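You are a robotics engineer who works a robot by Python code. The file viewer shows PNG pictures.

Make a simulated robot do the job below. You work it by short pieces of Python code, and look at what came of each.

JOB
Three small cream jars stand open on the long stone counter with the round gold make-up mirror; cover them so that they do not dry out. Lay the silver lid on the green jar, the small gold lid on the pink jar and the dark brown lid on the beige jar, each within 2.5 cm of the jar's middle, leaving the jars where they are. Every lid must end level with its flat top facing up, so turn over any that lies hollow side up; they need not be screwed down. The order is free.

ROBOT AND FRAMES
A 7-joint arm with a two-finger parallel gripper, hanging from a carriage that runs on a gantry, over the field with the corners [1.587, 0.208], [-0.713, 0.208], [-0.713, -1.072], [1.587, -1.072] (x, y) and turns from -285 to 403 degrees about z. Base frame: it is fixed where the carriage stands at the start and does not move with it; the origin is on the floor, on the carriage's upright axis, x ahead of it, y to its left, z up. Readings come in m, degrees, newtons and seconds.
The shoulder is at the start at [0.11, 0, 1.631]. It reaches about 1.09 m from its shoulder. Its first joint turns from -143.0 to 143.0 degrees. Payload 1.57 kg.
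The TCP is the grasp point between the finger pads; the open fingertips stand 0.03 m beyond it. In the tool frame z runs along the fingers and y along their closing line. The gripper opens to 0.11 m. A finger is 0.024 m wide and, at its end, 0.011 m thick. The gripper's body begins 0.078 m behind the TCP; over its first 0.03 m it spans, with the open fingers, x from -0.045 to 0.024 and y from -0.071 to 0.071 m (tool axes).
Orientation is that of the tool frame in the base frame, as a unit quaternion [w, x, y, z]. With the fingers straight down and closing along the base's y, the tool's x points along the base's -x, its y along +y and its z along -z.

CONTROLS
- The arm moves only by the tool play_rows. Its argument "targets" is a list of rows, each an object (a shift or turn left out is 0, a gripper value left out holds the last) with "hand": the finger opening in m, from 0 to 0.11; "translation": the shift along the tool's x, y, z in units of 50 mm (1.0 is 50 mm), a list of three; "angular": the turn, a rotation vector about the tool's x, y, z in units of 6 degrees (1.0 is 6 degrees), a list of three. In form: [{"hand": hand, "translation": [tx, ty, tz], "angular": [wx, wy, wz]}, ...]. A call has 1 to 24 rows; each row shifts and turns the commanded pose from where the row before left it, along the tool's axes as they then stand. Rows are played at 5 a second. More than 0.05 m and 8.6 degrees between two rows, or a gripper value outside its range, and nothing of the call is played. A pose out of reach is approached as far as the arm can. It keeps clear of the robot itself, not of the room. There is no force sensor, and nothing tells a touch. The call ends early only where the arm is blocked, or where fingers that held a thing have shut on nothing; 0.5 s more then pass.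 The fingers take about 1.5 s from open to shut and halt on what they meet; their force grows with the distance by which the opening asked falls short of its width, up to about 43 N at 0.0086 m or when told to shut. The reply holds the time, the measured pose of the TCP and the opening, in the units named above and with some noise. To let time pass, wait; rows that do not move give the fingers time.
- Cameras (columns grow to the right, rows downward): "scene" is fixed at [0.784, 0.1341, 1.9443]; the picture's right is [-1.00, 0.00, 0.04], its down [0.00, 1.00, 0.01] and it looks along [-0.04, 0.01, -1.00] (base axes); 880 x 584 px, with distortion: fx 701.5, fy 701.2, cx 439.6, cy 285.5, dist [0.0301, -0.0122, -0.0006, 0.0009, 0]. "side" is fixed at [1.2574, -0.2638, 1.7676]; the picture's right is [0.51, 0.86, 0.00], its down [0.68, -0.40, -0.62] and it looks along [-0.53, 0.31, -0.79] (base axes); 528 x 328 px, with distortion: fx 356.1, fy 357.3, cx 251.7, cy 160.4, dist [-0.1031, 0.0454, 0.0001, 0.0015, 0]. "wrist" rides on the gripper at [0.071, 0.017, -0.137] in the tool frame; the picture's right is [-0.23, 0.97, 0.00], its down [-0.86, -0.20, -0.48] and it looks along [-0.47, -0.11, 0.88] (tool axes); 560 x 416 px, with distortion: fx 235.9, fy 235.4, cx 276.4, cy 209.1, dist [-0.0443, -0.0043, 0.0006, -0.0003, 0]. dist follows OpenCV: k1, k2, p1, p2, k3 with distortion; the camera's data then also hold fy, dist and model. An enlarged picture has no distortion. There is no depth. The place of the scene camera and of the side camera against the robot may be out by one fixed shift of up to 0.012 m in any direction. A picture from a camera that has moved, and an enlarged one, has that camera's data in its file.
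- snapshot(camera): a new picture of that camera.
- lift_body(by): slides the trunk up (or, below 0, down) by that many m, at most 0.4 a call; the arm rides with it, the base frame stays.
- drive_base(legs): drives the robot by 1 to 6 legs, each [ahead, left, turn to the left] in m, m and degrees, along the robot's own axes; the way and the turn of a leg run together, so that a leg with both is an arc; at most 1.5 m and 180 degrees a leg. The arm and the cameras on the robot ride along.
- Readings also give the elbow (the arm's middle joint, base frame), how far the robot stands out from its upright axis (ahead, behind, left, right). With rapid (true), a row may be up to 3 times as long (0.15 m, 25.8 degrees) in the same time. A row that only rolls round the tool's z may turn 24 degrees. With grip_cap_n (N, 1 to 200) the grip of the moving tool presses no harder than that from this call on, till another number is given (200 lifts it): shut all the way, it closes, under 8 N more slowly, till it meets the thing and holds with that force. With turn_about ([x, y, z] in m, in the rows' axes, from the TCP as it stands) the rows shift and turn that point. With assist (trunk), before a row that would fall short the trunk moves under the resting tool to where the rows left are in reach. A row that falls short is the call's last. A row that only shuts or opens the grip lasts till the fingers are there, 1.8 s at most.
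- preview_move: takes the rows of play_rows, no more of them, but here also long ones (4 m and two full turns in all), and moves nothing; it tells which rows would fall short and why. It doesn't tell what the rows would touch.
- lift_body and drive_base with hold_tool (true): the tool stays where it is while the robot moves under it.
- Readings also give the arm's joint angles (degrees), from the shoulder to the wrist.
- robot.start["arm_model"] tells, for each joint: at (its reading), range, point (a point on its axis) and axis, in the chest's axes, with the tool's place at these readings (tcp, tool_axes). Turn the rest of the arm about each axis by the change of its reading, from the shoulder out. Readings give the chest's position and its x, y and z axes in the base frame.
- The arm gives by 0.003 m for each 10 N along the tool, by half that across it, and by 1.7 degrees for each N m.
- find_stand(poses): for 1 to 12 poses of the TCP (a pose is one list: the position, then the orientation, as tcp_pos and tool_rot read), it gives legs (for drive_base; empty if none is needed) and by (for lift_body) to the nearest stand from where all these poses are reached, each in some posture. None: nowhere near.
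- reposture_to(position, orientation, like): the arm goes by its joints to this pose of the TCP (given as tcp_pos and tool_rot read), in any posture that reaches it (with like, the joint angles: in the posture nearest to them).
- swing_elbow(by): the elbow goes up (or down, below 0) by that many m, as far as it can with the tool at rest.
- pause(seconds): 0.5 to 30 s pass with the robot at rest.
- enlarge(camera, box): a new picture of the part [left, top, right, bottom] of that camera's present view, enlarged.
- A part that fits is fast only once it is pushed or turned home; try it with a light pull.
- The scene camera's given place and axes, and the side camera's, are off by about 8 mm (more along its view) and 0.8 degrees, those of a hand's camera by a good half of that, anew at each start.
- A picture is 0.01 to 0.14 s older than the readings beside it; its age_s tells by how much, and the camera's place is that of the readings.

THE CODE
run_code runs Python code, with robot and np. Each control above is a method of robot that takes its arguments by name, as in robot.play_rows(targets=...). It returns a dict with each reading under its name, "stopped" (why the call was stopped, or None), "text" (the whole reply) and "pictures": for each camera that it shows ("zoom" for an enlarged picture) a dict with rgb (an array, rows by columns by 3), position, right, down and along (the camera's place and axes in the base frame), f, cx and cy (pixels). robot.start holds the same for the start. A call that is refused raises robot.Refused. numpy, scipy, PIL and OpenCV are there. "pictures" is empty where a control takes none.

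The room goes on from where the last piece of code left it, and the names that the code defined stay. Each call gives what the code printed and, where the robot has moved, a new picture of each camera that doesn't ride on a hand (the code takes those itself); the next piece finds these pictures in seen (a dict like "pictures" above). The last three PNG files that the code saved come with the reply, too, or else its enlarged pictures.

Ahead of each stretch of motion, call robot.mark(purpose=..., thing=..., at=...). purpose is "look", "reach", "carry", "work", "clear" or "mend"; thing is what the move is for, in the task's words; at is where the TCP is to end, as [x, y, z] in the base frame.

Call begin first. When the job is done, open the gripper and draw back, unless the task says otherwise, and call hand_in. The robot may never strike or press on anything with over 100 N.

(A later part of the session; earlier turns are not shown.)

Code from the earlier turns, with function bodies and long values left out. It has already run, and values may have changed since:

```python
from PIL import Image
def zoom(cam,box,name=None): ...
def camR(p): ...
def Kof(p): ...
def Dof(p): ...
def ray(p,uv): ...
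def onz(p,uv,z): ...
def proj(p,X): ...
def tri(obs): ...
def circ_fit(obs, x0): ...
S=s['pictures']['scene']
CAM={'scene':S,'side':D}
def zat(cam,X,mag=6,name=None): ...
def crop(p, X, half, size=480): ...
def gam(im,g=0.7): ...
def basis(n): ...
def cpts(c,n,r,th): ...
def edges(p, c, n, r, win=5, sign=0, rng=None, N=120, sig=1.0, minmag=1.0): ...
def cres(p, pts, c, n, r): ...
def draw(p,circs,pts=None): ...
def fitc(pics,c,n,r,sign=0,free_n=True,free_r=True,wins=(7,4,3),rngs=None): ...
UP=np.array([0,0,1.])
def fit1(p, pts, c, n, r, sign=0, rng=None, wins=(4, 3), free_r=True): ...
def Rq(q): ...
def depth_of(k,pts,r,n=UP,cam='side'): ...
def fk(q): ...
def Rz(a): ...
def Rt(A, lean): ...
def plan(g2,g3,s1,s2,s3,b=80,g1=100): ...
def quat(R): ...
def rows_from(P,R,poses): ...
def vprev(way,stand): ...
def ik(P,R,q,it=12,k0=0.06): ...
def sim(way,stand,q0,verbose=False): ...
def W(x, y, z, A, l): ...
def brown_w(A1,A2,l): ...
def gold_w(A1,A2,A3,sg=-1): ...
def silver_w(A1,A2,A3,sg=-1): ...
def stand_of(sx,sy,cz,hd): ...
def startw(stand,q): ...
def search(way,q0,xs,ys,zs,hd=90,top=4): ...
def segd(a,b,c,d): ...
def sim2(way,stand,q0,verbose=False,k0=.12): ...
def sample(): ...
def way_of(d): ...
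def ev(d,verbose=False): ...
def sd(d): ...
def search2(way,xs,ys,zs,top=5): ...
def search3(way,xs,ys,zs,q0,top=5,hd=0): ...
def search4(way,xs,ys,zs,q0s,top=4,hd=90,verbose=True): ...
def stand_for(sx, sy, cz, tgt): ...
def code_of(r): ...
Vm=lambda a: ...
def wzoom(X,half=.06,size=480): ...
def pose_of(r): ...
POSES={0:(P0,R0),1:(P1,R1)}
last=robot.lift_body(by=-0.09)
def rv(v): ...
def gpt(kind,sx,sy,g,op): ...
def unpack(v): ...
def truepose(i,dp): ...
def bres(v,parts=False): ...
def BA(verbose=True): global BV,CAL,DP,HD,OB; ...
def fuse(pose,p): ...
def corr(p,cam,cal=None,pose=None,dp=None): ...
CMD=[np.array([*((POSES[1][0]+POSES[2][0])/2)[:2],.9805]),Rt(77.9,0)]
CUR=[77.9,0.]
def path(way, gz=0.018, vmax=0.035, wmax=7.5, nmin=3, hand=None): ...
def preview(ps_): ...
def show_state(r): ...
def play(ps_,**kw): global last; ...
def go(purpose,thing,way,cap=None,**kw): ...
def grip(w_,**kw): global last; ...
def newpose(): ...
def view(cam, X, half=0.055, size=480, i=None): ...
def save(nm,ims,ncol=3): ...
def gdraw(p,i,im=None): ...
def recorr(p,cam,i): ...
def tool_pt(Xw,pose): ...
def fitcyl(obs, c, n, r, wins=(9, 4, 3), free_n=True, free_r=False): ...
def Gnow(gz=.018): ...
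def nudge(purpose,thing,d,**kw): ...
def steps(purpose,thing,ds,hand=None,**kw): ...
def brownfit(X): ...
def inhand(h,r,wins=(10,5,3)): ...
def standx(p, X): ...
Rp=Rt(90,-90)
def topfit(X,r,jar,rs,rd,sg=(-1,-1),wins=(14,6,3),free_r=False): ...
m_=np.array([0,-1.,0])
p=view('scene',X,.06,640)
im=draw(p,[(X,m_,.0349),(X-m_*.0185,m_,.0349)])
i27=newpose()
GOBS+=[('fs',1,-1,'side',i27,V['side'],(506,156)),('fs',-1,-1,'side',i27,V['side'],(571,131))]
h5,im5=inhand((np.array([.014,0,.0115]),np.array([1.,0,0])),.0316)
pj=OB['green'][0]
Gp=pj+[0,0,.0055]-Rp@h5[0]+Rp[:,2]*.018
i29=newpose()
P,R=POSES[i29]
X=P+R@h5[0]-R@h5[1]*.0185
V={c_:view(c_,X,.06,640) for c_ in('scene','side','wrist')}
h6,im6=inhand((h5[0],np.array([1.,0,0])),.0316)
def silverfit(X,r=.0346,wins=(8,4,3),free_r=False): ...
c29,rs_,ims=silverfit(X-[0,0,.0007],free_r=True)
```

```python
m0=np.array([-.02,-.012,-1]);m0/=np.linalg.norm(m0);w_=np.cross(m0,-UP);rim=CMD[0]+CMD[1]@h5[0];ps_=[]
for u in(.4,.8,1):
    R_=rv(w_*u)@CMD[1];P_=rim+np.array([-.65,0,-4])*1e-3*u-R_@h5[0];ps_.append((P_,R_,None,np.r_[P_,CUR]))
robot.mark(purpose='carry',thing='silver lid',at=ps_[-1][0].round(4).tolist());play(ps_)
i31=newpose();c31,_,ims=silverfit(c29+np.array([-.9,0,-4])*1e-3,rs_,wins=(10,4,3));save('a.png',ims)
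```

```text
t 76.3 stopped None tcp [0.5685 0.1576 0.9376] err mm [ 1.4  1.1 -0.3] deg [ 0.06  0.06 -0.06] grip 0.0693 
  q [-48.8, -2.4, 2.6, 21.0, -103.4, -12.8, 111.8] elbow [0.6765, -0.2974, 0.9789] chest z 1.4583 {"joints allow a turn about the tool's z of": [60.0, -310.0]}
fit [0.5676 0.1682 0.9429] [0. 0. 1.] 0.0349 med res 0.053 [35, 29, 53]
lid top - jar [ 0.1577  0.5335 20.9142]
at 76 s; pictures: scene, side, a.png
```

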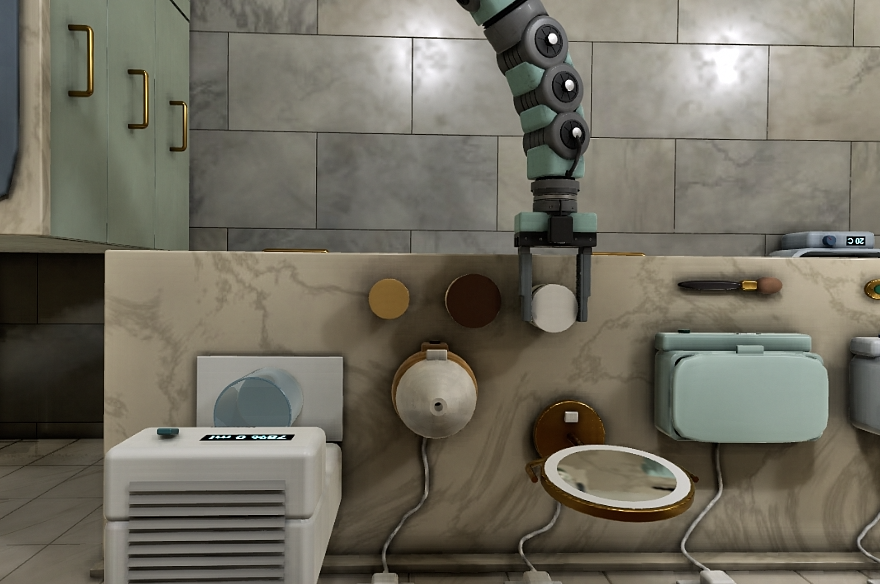

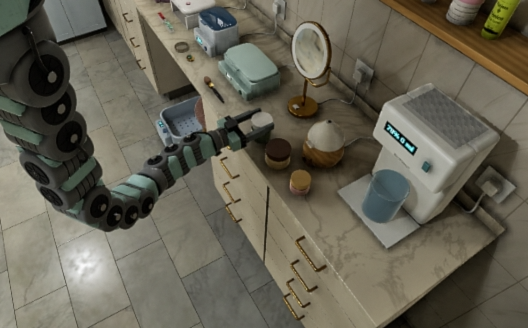

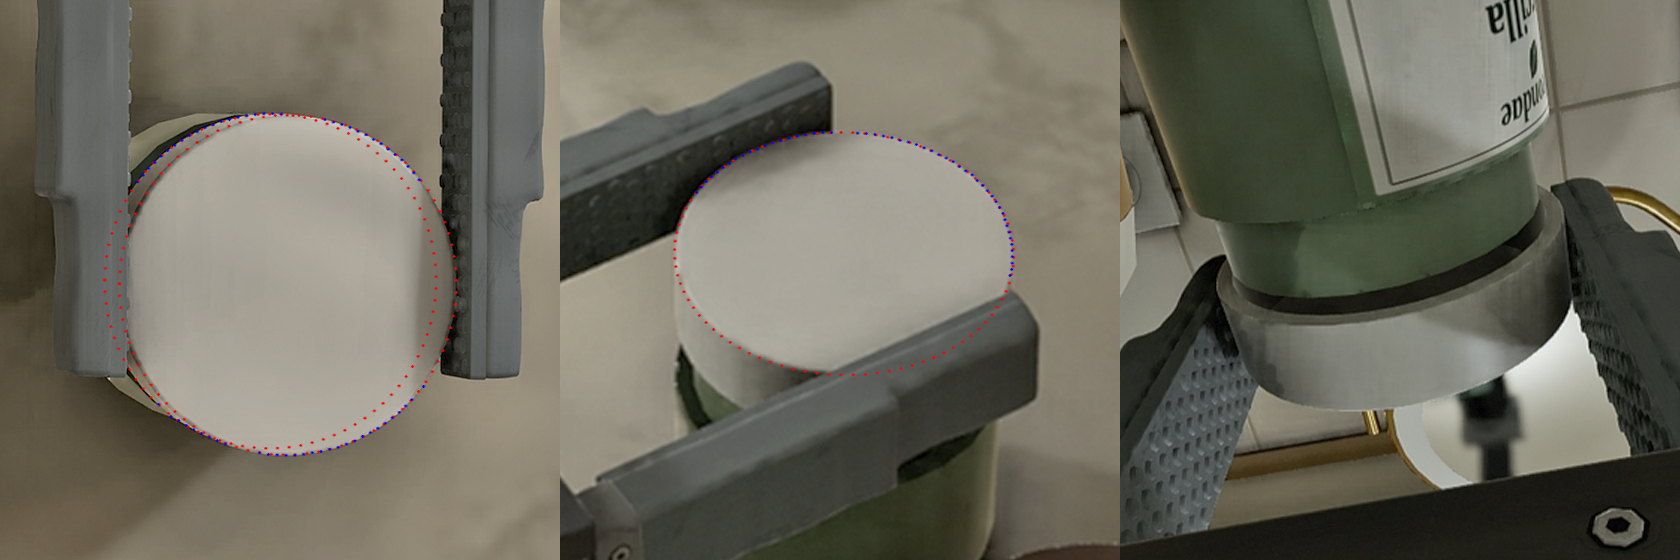

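```python
steps('carry','silver lid',[(-.15,-.45,-1.5),(-.15,-.5,-3.2),(-.15,-.5,-5),(-.15,-.5,-7)])
i32=newpose();c32,_,ims=silverfit(c31+np.array([-.15,-.5,-6.5])*1e-3,rs_,wins=(12,5,3));save('a.png',ims)
```

```text
t 77.5 stopped None tcp [0.5667 0.1579 0.9312] err mm [-0.2  1.9  0.3] deg [-0.11  0.11 -0.  ] grip 0.0693 
  q [-50.2, -2.3, 3.0, 20.4, -103.8, -13.3, 113.9] elbow [0.6786, -0.2909, 0.9774] chest z 1.4583 {"joints allow a turn about the tool's z of": [60.0, -310.0]}
fit [0.5666 0.1683 0.9347] [0. 0. 1.] 0.0349 med res 0.068 [36, 29, 53]
lid top - jar [-0.807   0.5743 12.6442]
at 77 s; pictures: scene, side, a.png
```

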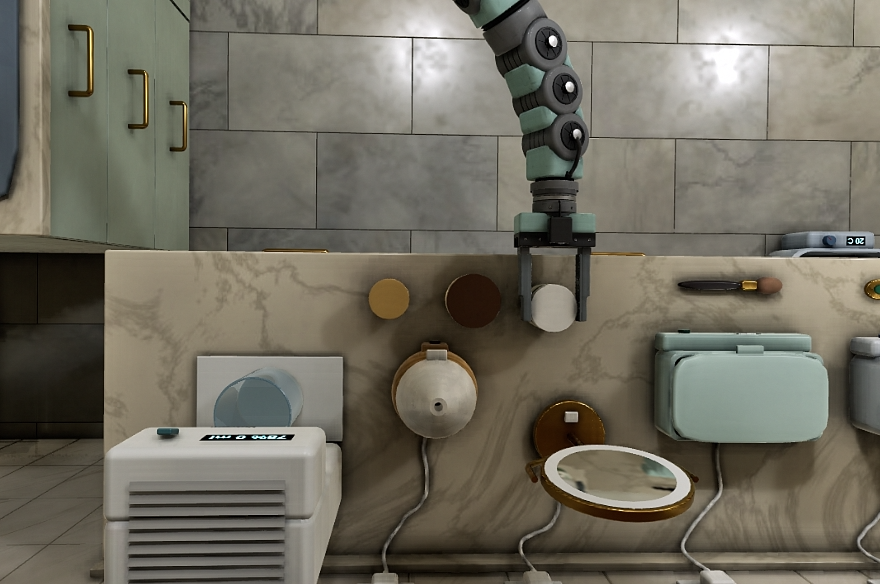

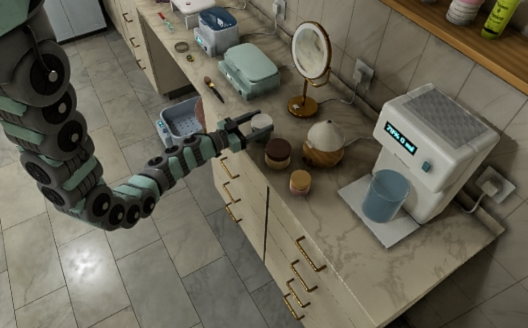

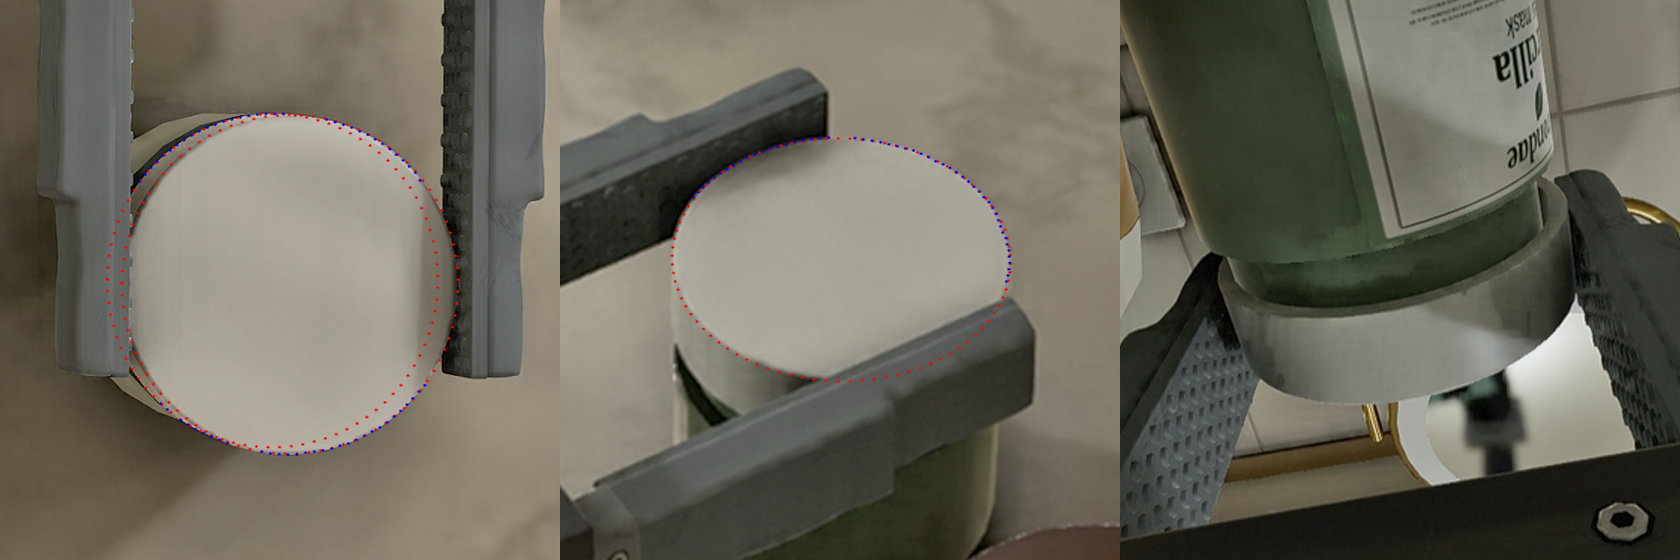

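```python
steps('carry','silver lid',[(.4,-.3,-2),(.6,-.4,-4.2),(.6,-.4,-5.7)])
i33=newpose();c33,_,ims=silverfit(c32+np.array([.5,-.4,-5.4])*1e-3,rs_,wins=(12,5,3));save('a.png',ims)
assert (c33-OB['green'][0])[2]<.0095
robot.mark(purpose='clear',thing='silver lid',at=CMD[0].round(4).tolist())
grip(.086)
i34=newpose();c34,_,ims=silverfit(c33,rs_,wins=(12,5,3));save('b.png',ims)
```

```text
t 78.3 stopped None tcp [0.5672 0.1561 0.9252] err mm [-0.3  0.5 -0. ] deg [ 0.11 -0.    0.12] grip 0.0693 
  q [-51.2, -2.2, 3.5, 20.0, -104.1, -13.7, 115.8] elbow [0.6851, -0.2904, 0.9767] chest z 1.4583 {"joints allow a turn about the tool's z of": [50.0, -310.0]}
fit [0.5676 0.1679 0.93  ] [0. 0. 1.] 0.0349 med res 0.058 [36, 27, 53]
lid top - jar [0.2059 0.2471 8.0297]
t 79.0 stopped None tcp [0.5685 0.1576 0.9247] err mm [ 1.   2.  -0.5] deg [-0.    0.11  0.12] grip 0.0863 
  q [-51.3, -2.2, 3.6, 19.9, -104.1, -13.7, 116.2] elbow [0.6818, -0.2914, 0.9768] chest z 1.4583 {"joints allow a turn about the tool's z of": [50.0, -310.0]}
fit [0.5674 0.1675 0.9295] [0. 0. 1.] 0.0349 med res 0.052 [40, 29, 55]
lid top - jar [ 0.0041 -0.166   7.504 ]
at 79 s; pictures: scene, side, a.png, b.png
```

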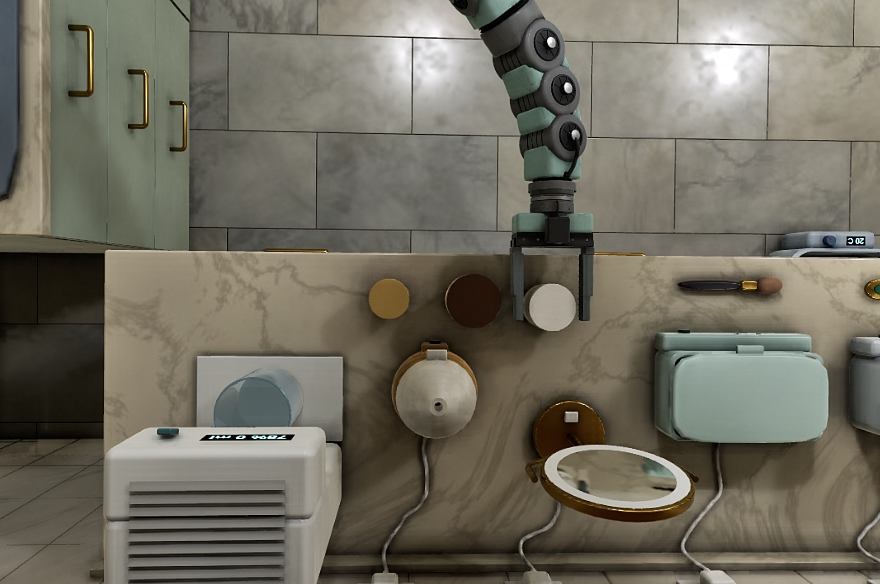

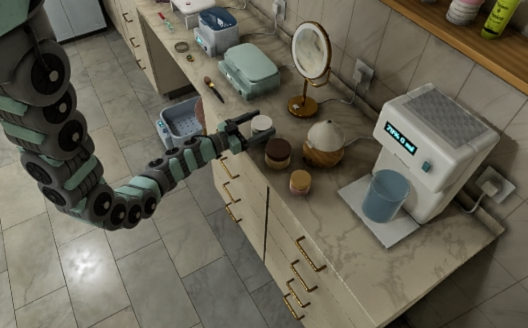

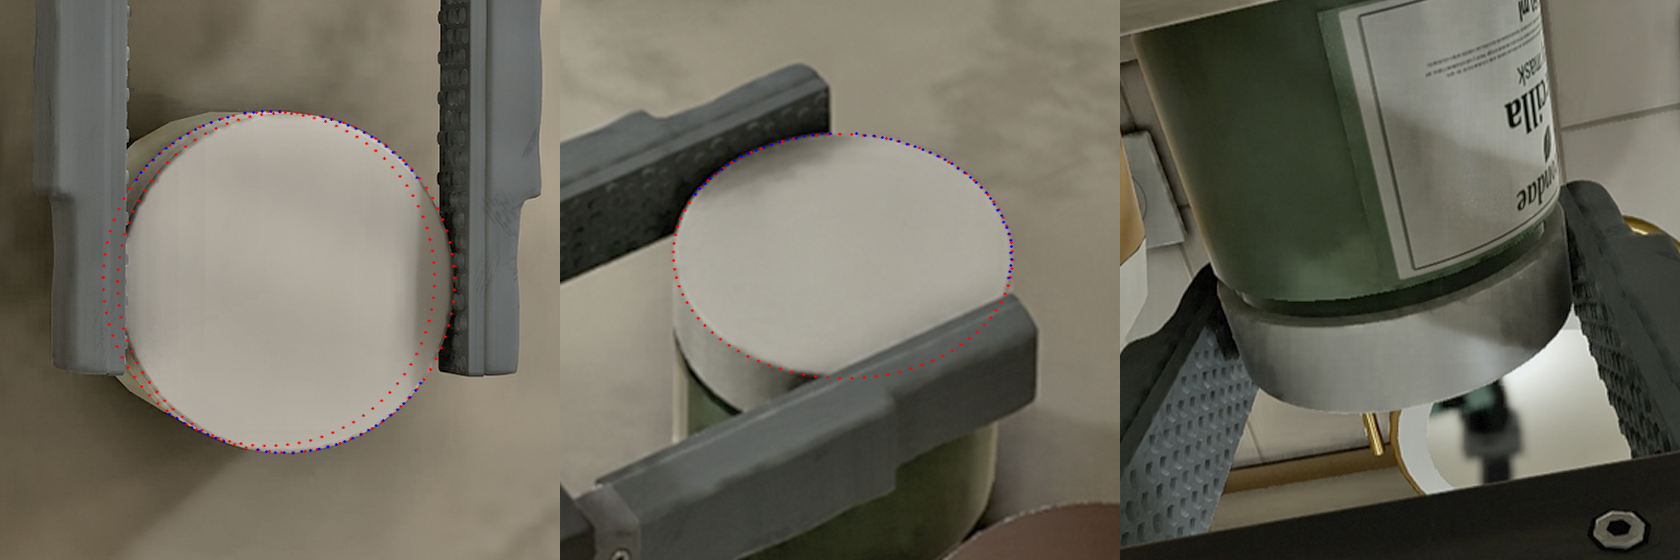

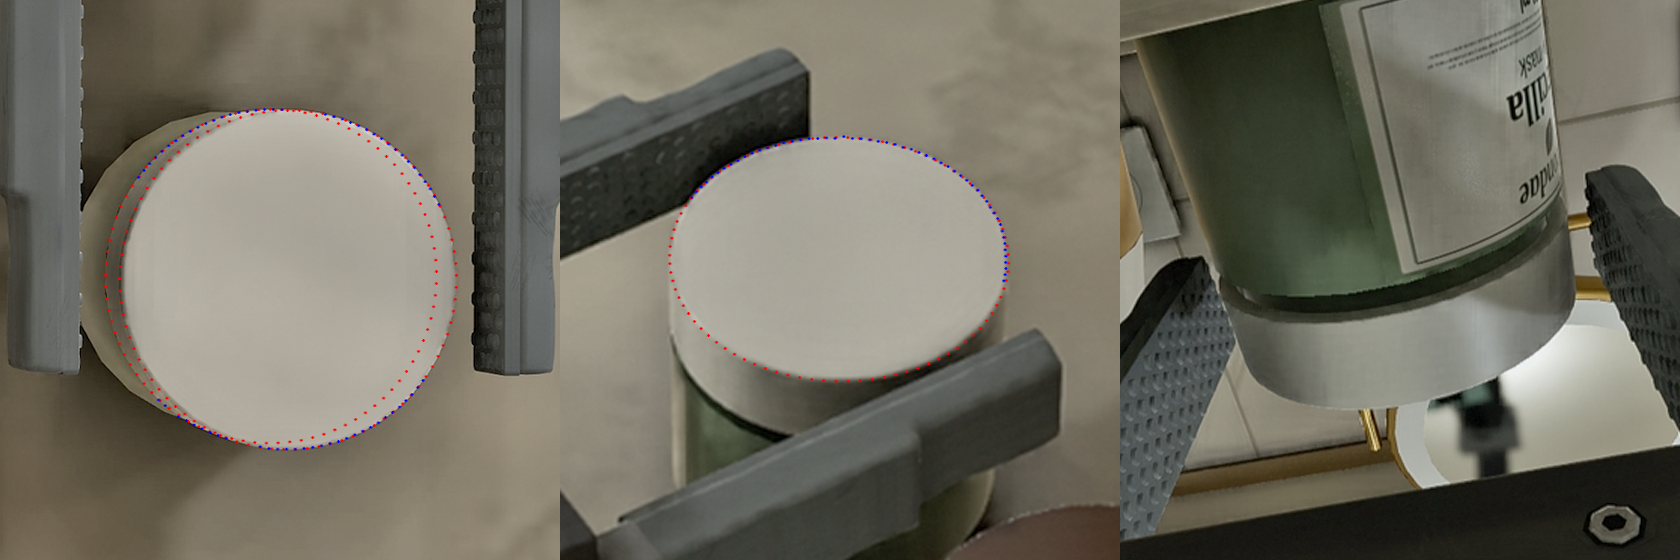

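```python
go('clear','silver lid',[(.5675,.145,.955,90,-86),(.5675,.05,1.02,90,-72)],vmax=.03,hand=lambda u:.086 if u<.55 else .11)
i35=newpose();rows=[[],[]]
for k,r_,sg in(('pink',.030,0),('beige',.0399,0),('green',.0348,0)):
    X=OB[k][0]+[0,0,.0072];V={c_:view(c_,X-[0,0,.012],.058,480) for c_ in CAM}
    c_,n_,_,ims=fitcyl([(V['scene'],-.0005,0,sg,[(280,100)]),(V['side'],-.0005,0,sg,None)],X,UP,r_,wins=(6,3,2))
    print(k,'offset mm',((c_-OB[k][0])*1e3).round(1),'tilt',np.degrees(np.arccos(n_[2])).round(1))
    rows[0].append(gam(V['scene']['rgb']));rows[1].append(gam(V['side']['rgb']))
save('a.png',rows[0]+rows[1])
now=robot.snapshot(camera='scene')['pictures']['scene']['rgb']
Image.fromarray(np.clip(np.abs(now.astype(int)-S['rgb'])*3,0,255).astype(np.uint8)).save('b.png')
Image.fromarray(robot.snapshot(camera='wrist')['pictures']['wrist']['rgb'][::-1,::-1].copy()).save('c.png')
```

```text
t 81.1 stopped None tcp [0.5678 0.0337 1.0253] err mm [ 0.3  0.8 -0.3] deg [ 0.1   0.05 -0.07] grip 0.1099 
  q [-63.9, -8.9, -12.1, 35.9, -62.6, -16.9, 37.7] elbow [0.6597, -0.4102, 1.0451] chest z 1.456 {"joints allow a turn about the tool's z of": [180.0, -240.0]}
fit [0.8069 0.1573 0.9145] [-0.0126 -0.0105  0.9999] 0.03 med res 0.06 [60, 106]
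pink offset mm [-0.7  0.5  7.2] tilt 0.9
fit [0.6824 0.1589 0.9245] [-0.0136  0.0008  0.9999] 0.0399 med res 0.062 [60, 94]
beige offset mm [-0.1  0.3  7.4] tilt 0.8
fit [0.5673 0.1675 0.9298] [-0.0067 -0.0051  1.    ] 0.0348 med res 0.057 [60, 105]
green offset mm [-0.2 -0.2  7.7] tilt 0.5
at 81 s; pictures: scene, side, a.png, b.png, c.png
```

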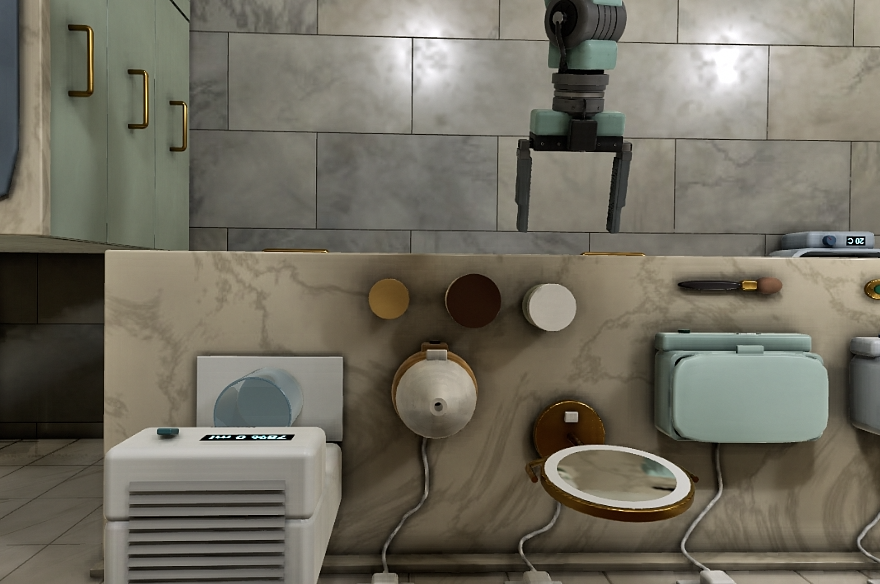

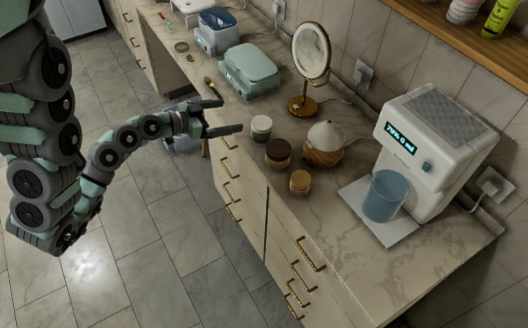

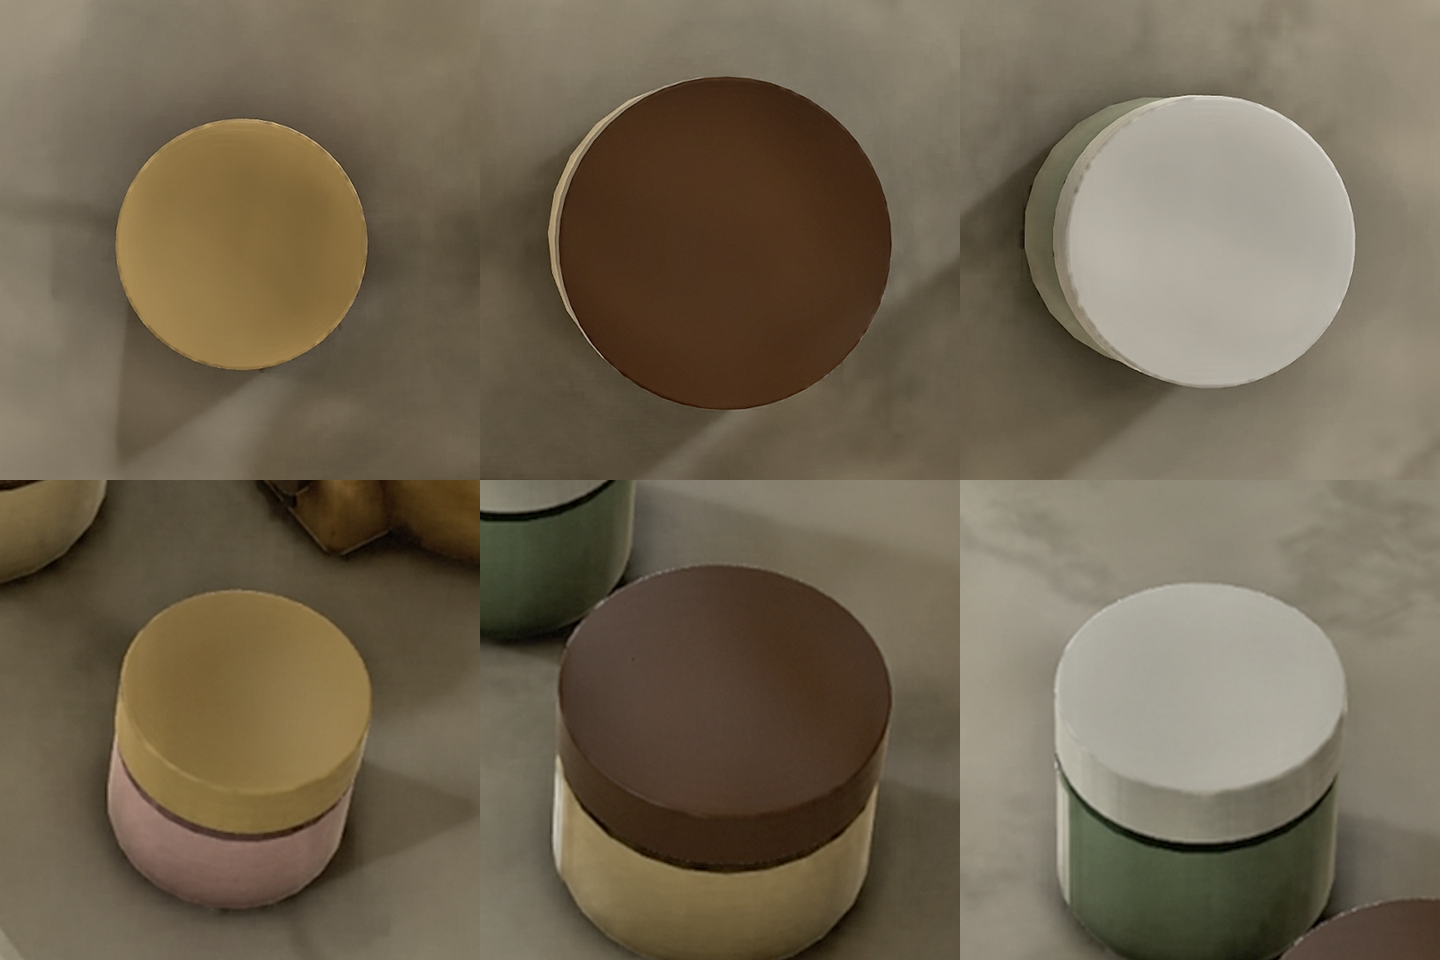

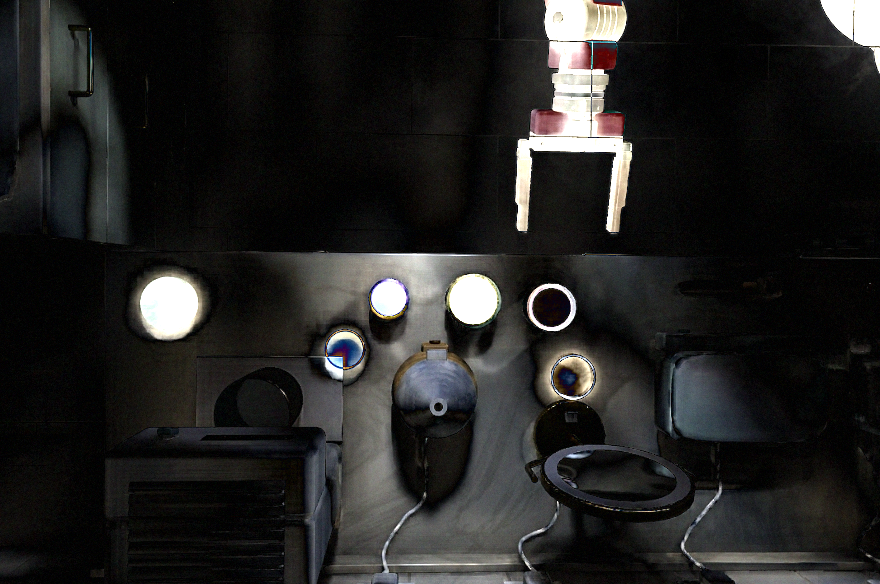

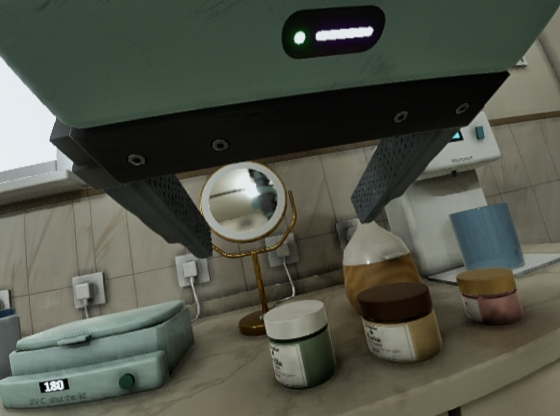

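Request:
hand_in()

```text
Handed in.
```

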